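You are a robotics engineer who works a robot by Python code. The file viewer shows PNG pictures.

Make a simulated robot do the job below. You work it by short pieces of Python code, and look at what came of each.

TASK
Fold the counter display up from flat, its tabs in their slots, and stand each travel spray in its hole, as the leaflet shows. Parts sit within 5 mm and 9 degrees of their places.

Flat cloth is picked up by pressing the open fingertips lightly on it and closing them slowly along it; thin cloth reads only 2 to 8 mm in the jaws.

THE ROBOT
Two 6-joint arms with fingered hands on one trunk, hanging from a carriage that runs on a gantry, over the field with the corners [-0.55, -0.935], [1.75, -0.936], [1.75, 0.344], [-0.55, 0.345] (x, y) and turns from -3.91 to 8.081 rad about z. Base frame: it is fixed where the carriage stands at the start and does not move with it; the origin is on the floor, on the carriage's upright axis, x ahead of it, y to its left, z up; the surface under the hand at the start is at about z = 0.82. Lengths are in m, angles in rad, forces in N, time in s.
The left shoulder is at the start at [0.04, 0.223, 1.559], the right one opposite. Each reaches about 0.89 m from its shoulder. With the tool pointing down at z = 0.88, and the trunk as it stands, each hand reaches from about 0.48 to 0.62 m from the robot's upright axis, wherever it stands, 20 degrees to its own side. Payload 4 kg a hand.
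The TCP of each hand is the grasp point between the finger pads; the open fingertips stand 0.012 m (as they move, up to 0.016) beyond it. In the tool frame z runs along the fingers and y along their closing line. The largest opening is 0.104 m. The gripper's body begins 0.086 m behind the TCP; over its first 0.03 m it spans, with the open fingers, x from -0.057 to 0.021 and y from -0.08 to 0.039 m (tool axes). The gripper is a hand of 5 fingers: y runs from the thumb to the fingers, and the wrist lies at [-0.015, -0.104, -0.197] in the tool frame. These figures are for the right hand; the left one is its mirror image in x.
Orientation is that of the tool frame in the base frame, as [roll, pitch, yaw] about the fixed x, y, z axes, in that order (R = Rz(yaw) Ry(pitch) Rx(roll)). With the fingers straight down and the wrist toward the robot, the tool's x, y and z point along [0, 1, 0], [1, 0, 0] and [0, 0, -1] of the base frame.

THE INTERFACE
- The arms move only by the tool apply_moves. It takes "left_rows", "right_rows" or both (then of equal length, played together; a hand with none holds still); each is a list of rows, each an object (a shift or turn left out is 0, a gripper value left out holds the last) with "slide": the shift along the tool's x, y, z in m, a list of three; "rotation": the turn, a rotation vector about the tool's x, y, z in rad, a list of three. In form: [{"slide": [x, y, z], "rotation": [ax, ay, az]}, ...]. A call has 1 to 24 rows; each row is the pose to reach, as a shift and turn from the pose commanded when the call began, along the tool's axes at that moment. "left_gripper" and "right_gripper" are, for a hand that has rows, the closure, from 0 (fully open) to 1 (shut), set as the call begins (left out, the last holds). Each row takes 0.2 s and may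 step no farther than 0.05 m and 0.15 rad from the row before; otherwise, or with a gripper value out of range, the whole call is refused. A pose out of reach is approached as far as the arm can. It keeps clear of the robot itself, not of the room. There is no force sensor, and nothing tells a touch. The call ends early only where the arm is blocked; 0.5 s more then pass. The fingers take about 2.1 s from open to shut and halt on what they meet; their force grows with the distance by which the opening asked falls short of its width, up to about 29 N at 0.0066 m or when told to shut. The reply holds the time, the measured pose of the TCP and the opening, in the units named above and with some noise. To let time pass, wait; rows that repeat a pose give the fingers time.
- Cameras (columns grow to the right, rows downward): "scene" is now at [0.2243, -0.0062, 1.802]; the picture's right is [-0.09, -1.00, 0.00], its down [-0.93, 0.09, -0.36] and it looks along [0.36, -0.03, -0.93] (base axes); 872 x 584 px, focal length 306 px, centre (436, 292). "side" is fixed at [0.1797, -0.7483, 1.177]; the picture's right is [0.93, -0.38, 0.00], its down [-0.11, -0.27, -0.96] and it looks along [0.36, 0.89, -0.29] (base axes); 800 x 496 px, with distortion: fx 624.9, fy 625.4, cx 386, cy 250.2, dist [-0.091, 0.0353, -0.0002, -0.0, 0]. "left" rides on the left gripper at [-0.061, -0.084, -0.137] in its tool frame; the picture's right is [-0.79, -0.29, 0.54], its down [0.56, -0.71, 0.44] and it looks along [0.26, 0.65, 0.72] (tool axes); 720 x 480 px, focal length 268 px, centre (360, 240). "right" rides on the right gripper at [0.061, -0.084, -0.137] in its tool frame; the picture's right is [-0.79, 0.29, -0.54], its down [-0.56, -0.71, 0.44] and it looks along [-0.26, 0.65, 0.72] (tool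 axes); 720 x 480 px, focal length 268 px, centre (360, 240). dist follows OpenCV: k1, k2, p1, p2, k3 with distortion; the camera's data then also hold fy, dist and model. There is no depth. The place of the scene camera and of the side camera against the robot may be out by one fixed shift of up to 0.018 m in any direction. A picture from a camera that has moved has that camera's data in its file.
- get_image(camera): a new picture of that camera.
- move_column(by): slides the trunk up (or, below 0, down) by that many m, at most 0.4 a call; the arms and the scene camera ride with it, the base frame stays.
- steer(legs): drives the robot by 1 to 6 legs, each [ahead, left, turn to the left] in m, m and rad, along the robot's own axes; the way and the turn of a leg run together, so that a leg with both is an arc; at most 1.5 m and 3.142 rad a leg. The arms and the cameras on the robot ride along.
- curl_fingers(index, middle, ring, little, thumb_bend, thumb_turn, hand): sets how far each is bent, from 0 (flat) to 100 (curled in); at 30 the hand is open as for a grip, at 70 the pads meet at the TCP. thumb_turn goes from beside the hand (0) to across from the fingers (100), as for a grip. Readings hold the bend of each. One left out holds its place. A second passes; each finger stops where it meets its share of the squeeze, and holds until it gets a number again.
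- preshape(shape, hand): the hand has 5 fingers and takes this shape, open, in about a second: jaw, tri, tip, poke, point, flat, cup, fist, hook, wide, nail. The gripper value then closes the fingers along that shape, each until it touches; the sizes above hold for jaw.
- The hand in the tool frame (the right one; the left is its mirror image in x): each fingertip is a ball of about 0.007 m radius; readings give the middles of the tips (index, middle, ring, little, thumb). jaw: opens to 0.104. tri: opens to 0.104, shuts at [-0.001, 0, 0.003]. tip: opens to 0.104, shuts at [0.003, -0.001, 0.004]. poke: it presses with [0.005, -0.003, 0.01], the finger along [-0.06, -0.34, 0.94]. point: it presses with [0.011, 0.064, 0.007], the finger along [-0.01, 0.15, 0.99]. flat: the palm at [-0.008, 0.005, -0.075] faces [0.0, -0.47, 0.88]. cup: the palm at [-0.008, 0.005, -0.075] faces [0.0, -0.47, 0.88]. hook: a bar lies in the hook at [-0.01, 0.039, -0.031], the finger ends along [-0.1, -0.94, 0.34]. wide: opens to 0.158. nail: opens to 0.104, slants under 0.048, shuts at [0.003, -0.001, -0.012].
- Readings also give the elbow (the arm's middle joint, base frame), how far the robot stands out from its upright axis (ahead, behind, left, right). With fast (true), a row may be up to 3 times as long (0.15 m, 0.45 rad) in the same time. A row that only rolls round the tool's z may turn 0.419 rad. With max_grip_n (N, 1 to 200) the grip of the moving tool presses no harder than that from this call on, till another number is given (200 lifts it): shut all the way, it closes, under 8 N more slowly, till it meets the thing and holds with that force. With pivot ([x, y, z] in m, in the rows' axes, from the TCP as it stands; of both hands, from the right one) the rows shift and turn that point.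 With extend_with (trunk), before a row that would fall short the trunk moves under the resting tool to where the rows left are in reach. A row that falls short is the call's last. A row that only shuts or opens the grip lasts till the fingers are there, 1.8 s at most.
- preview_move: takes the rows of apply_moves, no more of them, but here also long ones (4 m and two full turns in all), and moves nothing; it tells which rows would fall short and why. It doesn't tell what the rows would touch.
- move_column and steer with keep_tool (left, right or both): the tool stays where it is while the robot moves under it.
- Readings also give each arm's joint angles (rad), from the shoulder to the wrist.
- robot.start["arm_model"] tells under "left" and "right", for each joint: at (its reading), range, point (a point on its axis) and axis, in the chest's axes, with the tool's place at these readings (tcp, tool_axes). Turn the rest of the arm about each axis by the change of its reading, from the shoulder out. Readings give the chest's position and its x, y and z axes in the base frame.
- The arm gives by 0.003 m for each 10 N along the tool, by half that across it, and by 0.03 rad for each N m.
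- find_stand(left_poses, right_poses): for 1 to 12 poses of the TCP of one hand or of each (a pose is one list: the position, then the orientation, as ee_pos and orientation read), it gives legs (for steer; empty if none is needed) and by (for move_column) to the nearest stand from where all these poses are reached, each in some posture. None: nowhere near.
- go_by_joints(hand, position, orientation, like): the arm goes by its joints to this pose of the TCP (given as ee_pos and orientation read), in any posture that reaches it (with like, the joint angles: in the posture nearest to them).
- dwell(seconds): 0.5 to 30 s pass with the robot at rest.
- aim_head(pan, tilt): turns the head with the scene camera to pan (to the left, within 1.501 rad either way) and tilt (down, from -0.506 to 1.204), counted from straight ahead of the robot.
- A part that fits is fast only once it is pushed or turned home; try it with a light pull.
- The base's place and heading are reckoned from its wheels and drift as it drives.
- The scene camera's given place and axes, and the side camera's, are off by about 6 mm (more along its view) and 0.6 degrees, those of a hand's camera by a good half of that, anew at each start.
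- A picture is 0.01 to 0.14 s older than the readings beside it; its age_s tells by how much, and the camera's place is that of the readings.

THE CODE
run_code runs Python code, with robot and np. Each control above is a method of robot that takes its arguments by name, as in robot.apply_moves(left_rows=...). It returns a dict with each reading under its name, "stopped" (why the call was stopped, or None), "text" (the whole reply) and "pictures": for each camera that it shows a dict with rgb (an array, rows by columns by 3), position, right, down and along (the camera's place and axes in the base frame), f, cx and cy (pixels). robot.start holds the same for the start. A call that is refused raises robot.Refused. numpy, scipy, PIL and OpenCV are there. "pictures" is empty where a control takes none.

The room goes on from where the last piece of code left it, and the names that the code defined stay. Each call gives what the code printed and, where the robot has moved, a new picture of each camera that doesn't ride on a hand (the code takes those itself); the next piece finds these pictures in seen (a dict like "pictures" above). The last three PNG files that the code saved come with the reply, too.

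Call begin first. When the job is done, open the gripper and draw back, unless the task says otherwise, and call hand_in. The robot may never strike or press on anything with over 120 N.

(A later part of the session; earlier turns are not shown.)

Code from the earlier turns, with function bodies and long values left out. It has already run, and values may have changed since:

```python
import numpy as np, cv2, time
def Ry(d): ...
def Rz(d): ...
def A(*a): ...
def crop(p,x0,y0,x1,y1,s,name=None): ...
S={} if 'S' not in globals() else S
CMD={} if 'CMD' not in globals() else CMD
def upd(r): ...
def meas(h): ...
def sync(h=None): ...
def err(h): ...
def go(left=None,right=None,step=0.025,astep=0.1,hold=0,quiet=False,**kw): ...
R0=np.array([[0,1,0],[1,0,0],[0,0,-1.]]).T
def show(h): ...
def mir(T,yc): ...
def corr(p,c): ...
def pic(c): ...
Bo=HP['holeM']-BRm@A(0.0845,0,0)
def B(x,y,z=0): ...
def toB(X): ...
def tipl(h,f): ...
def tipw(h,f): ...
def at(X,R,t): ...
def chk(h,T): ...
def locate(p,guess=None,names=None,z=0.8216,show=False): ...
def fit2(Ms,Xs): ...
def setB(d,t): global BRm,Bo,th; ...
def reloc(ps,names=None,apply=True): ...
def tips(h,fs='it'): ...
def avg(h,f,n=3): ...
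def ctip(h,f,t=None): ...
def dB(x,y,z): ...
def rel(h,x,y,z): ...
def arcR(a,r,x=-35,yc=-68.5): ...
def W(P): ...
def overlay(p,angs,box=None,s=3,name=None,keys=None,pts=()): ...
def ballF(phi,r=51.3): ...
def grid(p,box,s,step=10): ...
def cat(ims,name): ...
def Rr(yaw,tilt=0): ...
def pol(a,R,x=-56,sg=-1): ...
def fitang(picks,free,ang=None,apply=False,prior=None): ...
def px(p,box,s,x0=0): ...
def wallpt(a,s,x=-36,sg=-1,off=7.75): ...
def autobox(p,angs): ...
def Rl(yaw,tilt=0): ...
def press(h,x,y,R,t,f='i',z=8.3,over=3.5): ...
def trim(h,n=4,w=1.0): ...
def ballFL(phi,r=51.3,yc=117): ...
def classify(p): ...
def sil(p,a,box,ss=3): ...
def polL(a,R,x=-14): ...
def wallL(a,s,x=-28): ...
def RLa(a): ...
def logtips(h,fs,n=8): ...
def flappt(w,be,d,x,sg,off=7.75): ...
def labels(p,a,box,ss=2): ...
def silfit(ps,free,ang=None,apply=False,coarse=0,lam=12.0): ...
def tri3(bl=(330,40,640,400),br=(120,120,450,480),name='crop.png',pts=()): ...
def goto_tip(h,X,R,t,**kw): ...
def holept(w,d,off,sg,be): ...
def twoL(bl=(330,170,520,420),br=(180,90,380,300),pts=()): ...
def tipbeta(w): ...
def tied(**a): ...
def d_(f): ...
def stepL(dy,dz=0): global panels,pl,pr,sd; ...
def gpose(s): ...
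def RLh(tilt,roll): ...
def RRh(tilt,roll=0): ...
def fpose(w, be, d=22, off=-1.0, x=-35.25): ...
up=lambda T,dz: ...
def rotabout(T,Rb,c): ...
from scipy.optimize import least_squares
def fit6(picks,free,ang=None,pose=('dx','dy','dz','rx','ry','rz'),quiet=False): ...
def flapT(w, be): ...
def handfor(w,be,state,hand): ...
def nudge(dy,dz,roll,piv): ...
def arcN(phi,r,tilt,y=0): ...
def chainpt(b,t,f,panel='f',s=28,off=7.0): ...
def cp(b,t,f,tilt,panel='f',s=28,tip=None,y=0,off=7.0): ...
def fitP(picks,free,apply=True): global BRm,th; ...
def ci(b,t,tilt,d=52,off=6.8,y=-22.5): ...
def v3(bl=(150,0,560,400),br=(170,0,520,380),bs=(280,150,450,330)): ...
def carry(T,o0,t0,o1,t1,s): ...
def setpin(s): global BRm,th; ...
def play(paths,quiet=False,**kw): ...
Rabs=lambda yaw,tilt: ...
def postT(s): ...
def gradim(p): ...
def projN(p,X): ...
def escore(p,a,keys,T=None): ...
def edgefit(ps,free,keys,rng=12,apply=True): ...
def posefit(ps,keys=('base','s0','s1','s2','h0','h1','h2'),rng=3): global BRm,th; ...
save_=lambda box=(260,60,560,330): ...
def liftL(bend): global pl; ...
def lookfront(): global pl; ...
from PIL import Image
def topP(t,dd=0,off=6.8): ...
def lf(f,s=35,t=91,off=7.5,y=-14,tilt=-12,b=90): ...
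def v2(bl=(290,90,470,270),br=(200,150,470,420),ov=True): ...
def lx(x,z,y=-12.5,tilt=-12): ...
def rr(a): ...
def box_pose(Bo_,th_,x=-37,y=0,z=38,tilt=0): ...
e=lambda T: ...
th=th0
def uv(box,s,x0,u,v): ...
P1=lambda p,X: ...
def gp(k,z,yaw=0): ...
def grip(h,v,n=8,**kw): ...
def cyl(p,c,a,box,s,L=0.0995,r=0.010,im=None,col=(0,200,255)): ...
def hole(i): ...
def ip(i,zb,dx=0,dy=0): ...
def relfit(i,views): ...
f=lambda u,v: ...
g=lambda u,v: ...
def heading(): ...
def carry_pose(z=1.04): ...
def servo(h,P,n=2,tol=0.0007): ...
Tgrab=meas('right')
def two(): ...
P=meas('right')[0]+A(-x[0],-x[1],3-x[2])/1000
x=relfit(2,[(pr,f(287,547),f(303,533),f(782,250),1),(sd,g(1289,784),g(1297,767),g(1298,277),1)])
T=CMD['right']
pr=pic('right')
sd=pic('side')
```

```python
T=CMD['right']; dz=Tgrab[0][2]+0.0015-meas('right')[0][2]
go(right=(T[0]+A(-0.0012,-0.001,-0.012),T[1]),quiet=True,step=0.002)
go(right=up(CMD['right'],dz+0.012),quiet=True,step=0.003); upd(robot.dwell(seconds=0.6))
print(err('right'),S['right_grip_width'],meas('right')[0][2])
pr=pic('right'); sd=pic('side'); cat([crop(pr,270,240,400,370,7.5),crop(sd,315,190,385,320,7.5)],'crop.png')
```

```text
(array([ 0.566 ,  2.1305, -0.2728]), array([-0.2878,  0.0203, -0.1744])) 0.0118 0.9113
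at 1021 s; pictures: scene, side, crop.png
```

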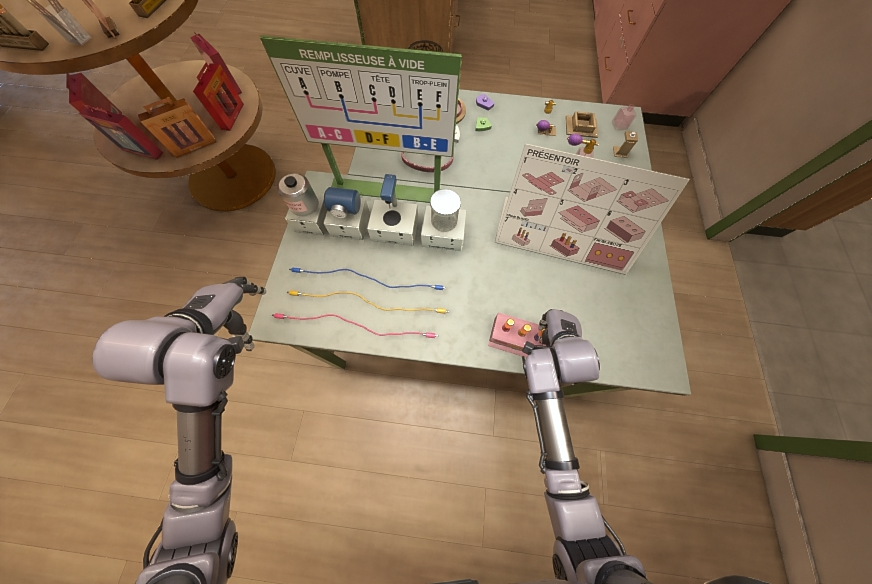

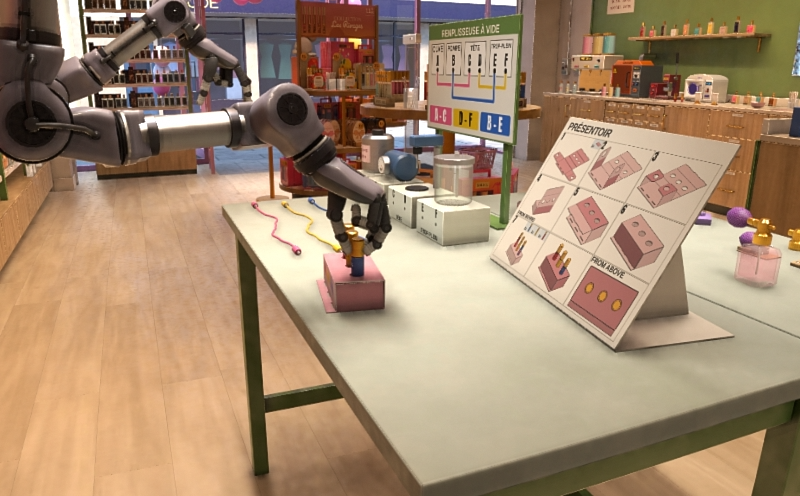

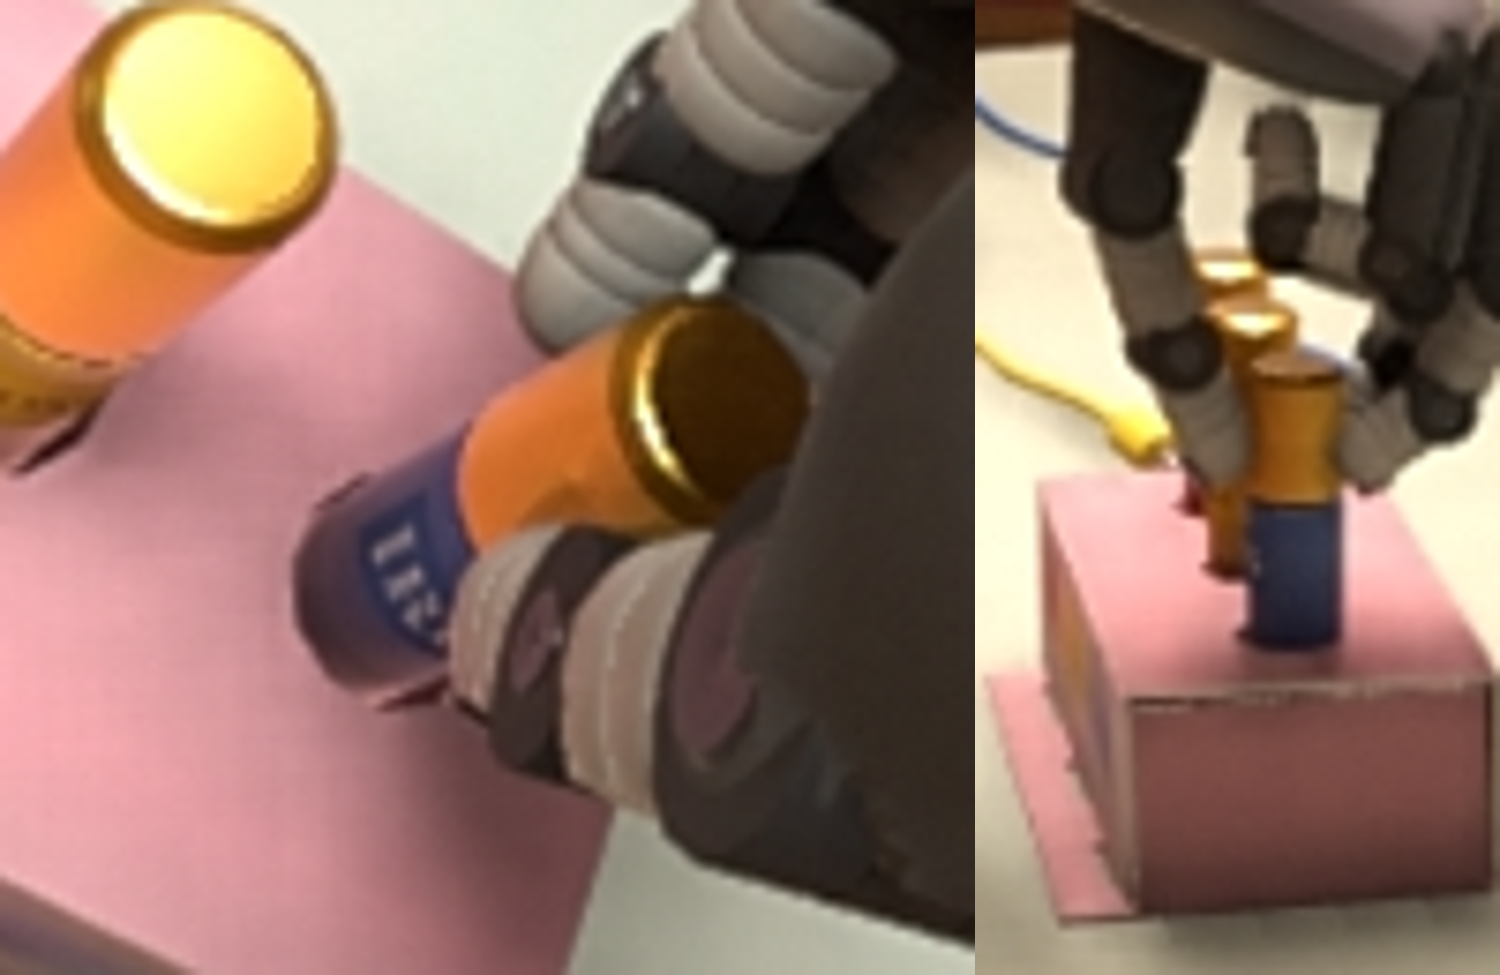

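```python
T=CMD['right']; go(right=(T[0]+A(-0.0008,-0.0003,-0.0008),T[1]),quiet=True); upd(robot.dwell(seconds=0.5))
grip('right',0.58,n=6); upd(robot.dwell(seconds=0.8)); show('right')
go(right=up(CMD['right'],0.03),quiet=True,step=0.008)
go(right=up(CMD['right'],0.03),quiet=True)
fin=[]
Ta=(B(-60,-75,150),Rz(th+10)@R0); print(chk('right',Ta))
go(right=Ta,quiet=True); upd(robot.dwell(seconds=0.6)); fin.append(pic('right'))
Tb=(B(-125,-60,135),Rz(th+15)@Ry(-8)@R0); print(chk('right',Tb))
try:
    go(right=Tb,quiet=True)
except RuntimeError as e: print(e); sync()
upd(robot.dwell(seconds=0.6)); fin.append(pic('right')); sd=pic('side')
cat([crop(fin[0],100,120,400,420,3.3),crop(fin[1],100,60,400,360,3.3)],'crop.png')
crop(sd,310,210,400,320,9,'crop2.png')
```

```text
right tri [53.0, 53.0, 95.0, 96.0, 54.0, 100.0] 0.0421 [[8.3, 28.9, 4.3], [-10.8, 27.6, 4.3], [-25.5, -8.9, -54.9], [-41.9, -9.9, -62.0], [0.1, -30.1, 3.0]]
right q=[-0.39  0.21  0.    2.15 -0.03 -1.14  0.37] e=0.0002 elbow=[0.03 0.02 1.13] wrist=[0.34 0.05 1.17]
right q=[-0.63  0.04  0.    2.2  -0.13 -0.8   0.22] e=0.0000 elbow=[-0.06  0.06  1.16] wrist=[0.26 0.07 1.14]
at 1031 s; pictures: scene, side, crop.png, crop2.png
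```

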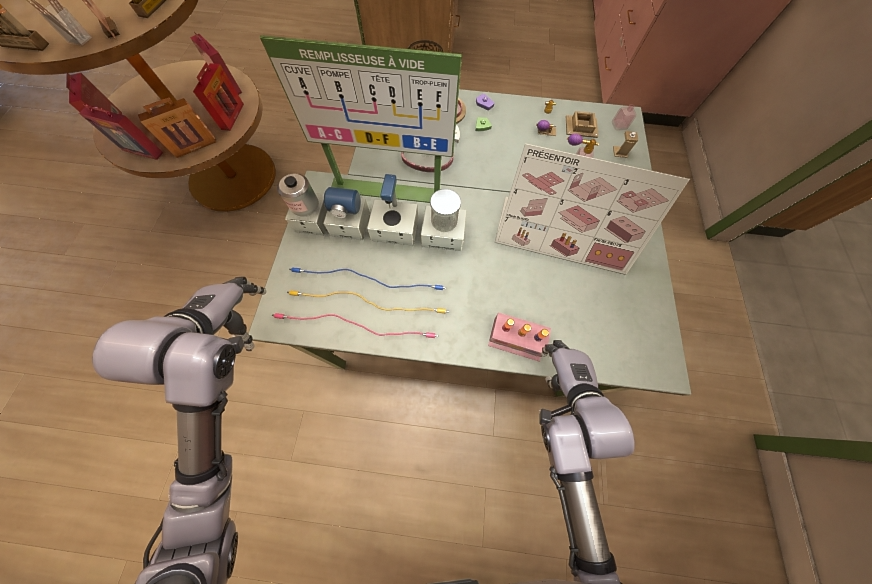

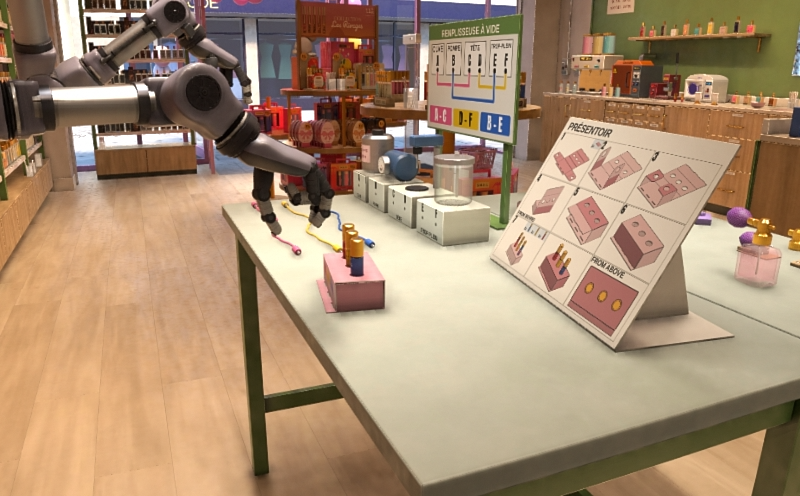

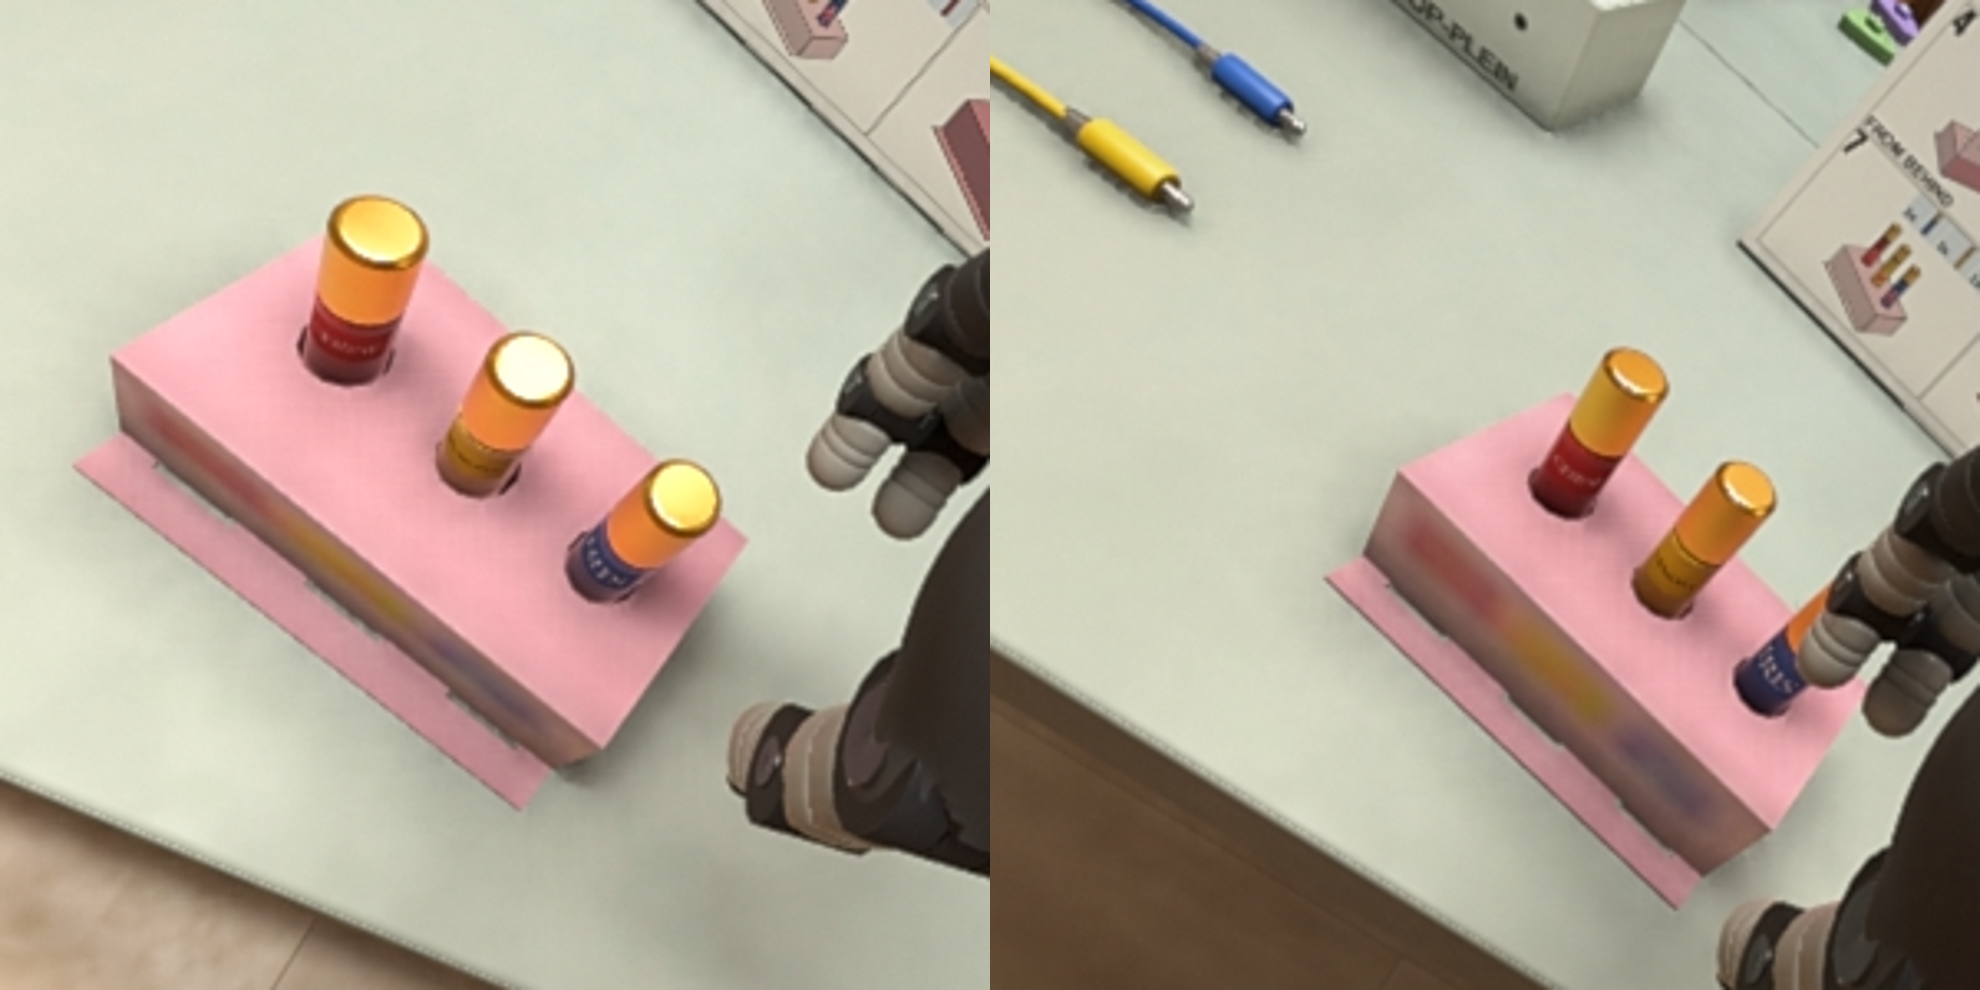

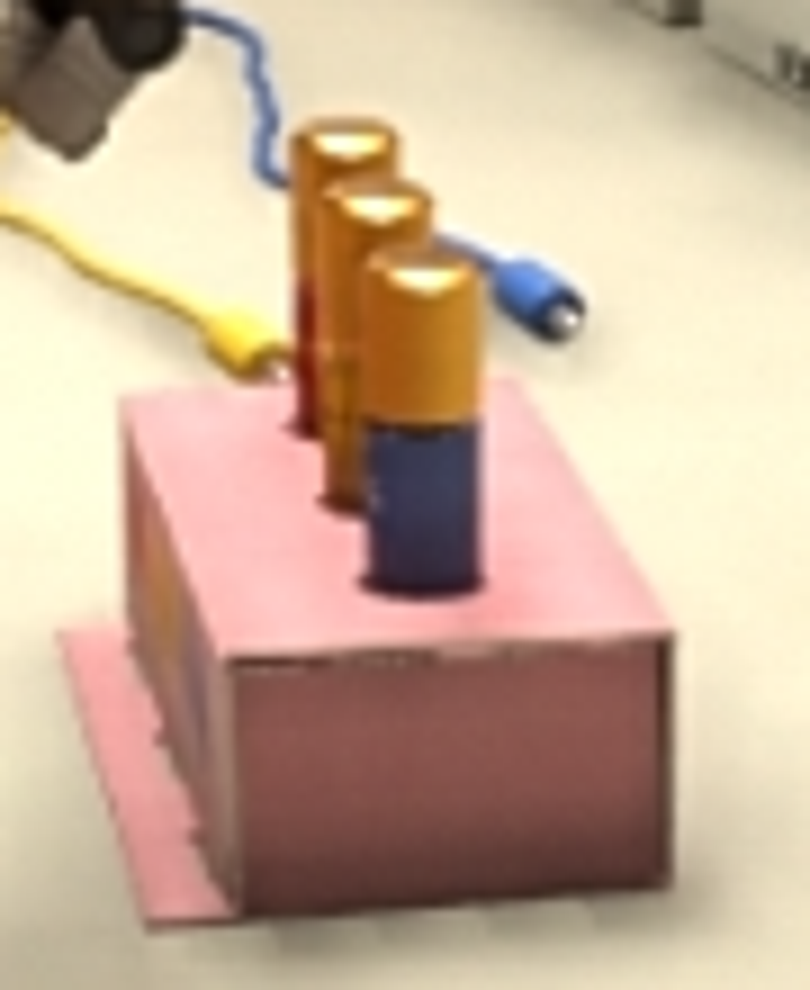

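```python
a=px(fin[0],(100,120,400,420),3.3); b_=px(fin[1],(100,60,400,360),3.3,990)
picks=[a('top',1,110,357),a('top',2,601,747),a('back',2,747,541),a('base',3,73,465),a('base',2,523,811),a('front',1,121,432),a('front',14,554,768),
       b_('top',1,1399,470),b_('top',2,1772,828),b_('back',1,1567,394),b_('base',3,1324,579),b_('base',2,1678,909),b_('front',1,1363,556),b_('front',14,1703,876)]
fitP(picks,['b','t','f']); print(Bo,th)
f0=lambda u,v:uv((100,120),3.3,0,u,v); f1=lambda u,v:uv((100,60),3.3,990,u,v); g2=lambda u,v:uv((310,210),9,0,u,v)
bias=P1(sd,hole(2))-g2(423,582)
caps={0:[(fin[0],f0(379,229)),(fin[1],f1(1637,371)),(sd,g2(345,131)+bias)],1:[(fin[0],f0(530,368)),(fin[1],f1(1746,486)),(sd,g2(378,194)+bias)],2:[(fin[0],f0(683,496)),(sd,g2(423,264)+bias)]}
for i,L in caps.items():
    r=least_squares(lambda X:np.concatenate([P1(p,X)-q for p,q in L]),hole(i)+A(0,0,0.05)); print(i,'cap rel hole',np.round(toB(r.x)-toB(hole(i)),1),'z',np.round(toB(r.x)[2],1),np.round(r.fun,1))
go(right=up(CMD['right'],0.06),quiet=True)
go(right=carry_pose(1.10),quiet=True)
grip('right',0.0,n=6,max_grip_n=200)
r=robot.steer(legs=[[0,0,-np.radians(heading())],[-0.12,-0.20,0]]); upd(r); sync(); print(r['stopped'],S['chest position'],meas('left')[0],meas('right')[0])
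upd(robot.dwell(seconds=20))
sd2=pic('side'); sc=pic('scene')
cat([crop(sd,310,210,400,320,8),crop(sd2,310,210,400,320,8)],'crop2.png')
cat([Image.fromarray(robot.start['pictures']['side']['rgb']),Image.fromarray(sd2['rgb'])],'crop.png')
```

```text
{'b': 88.6, 't': 93.1, 'f': 88.6, 'dx': -0.7, 'dy': -1.4, 'rz': 0.4} res [-0.  -1.2  1.1  0.3  2.  -0.5  0.3 -0.9  0.  -0.7 -0.  -2.   0.9  0.  -2.   1.1 -0.2  2.8  0.2 -1.3 -0.6  0.4 -0.3  1.7 -1.4 -0.2  0.3  2. ]
[0.5179 0.1254 0.8216] -10.335061262570461
0 cap rel hole [-0.2  0.  57.1] z 103.7 [ 0.3 -0.7 -0.3  0.8 -0.6 -0.2]
1 cap rel hole [-1.1  1.1 56.1] z 102.7 [ 0.3 -0.8 -0.2  0.8 -0.8 -0. ]
2 cap rel hole [-0.   0.2 55.1] z 101.7 [ 0.2 -0.2 -0.5  0.3]
None [-0.088, 0.1174, 1.4529] [0.3426 0.4517 1.0976] [ 0.3646 -0.2112  1.0987]
at 1059 s; pictures: scene, side, crop2.png, crop.png
```

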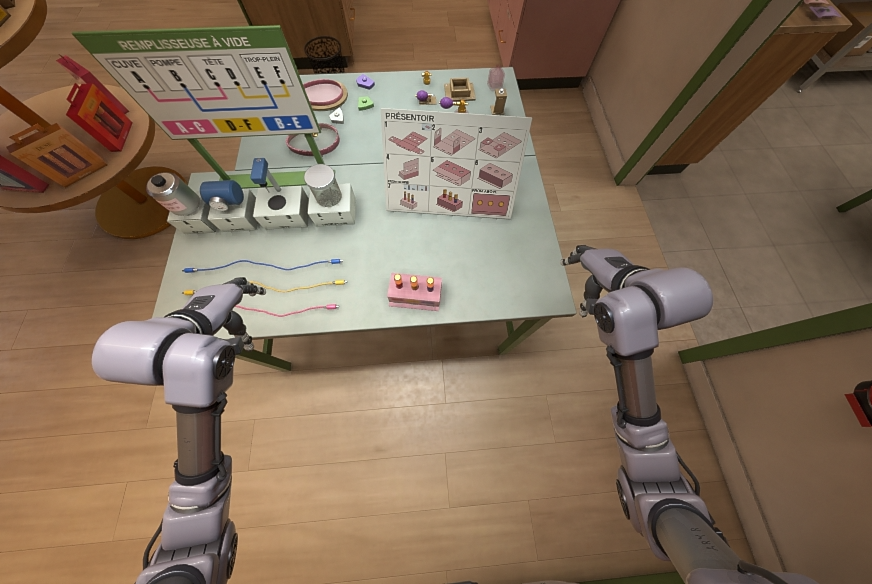

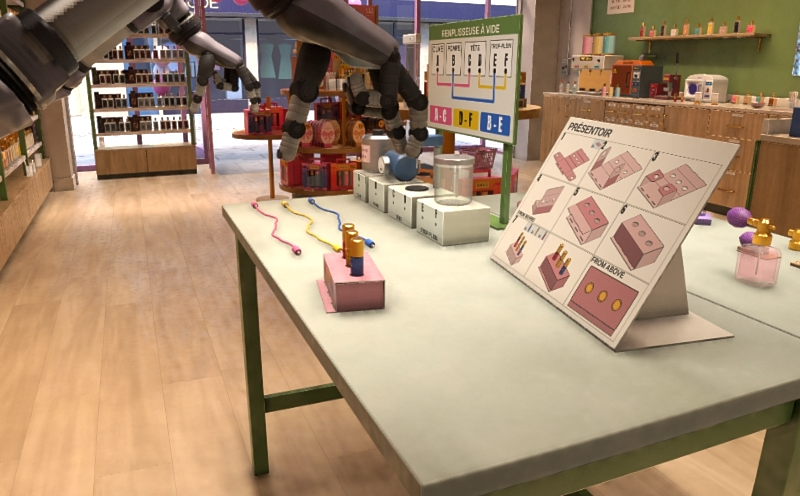

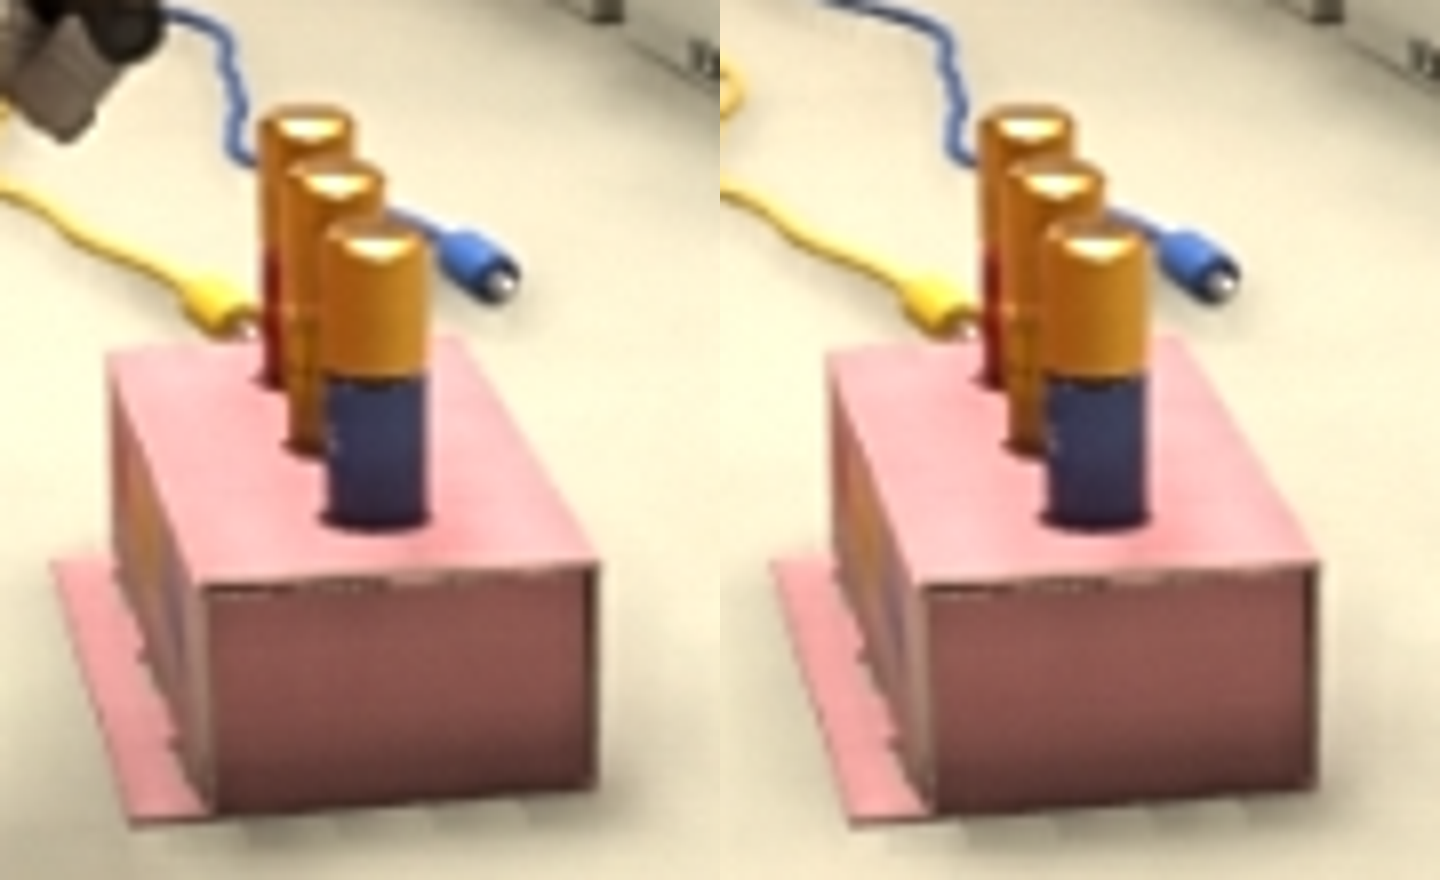

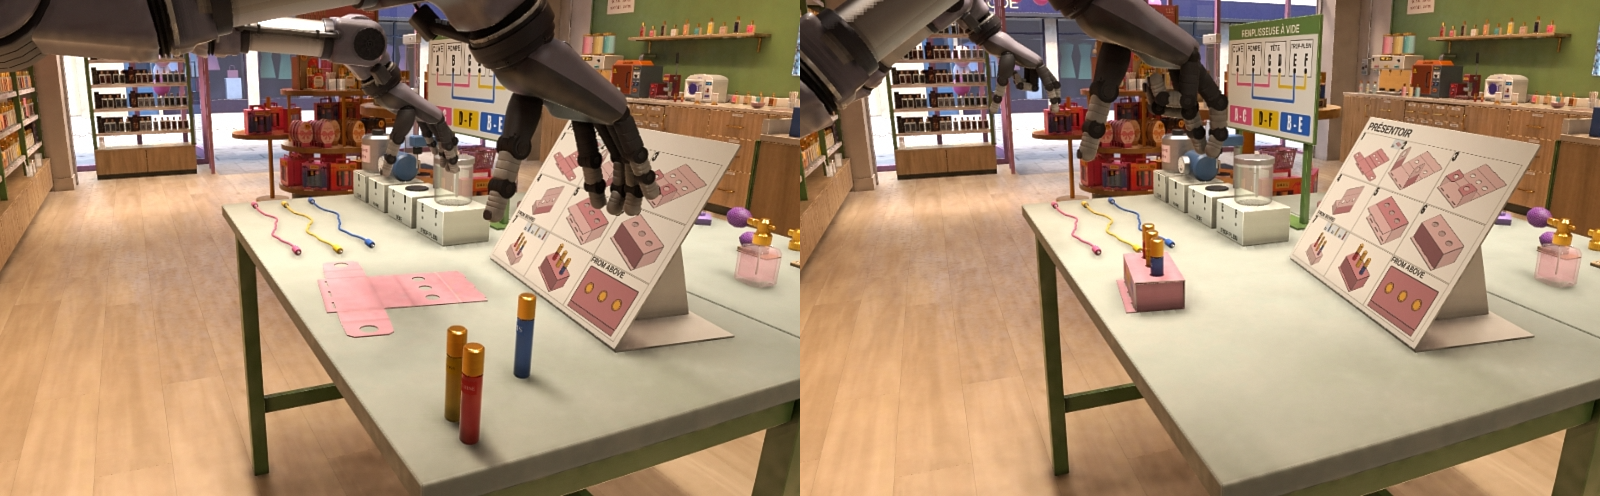

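Request:
hand_in()

```text
Handed in.
```

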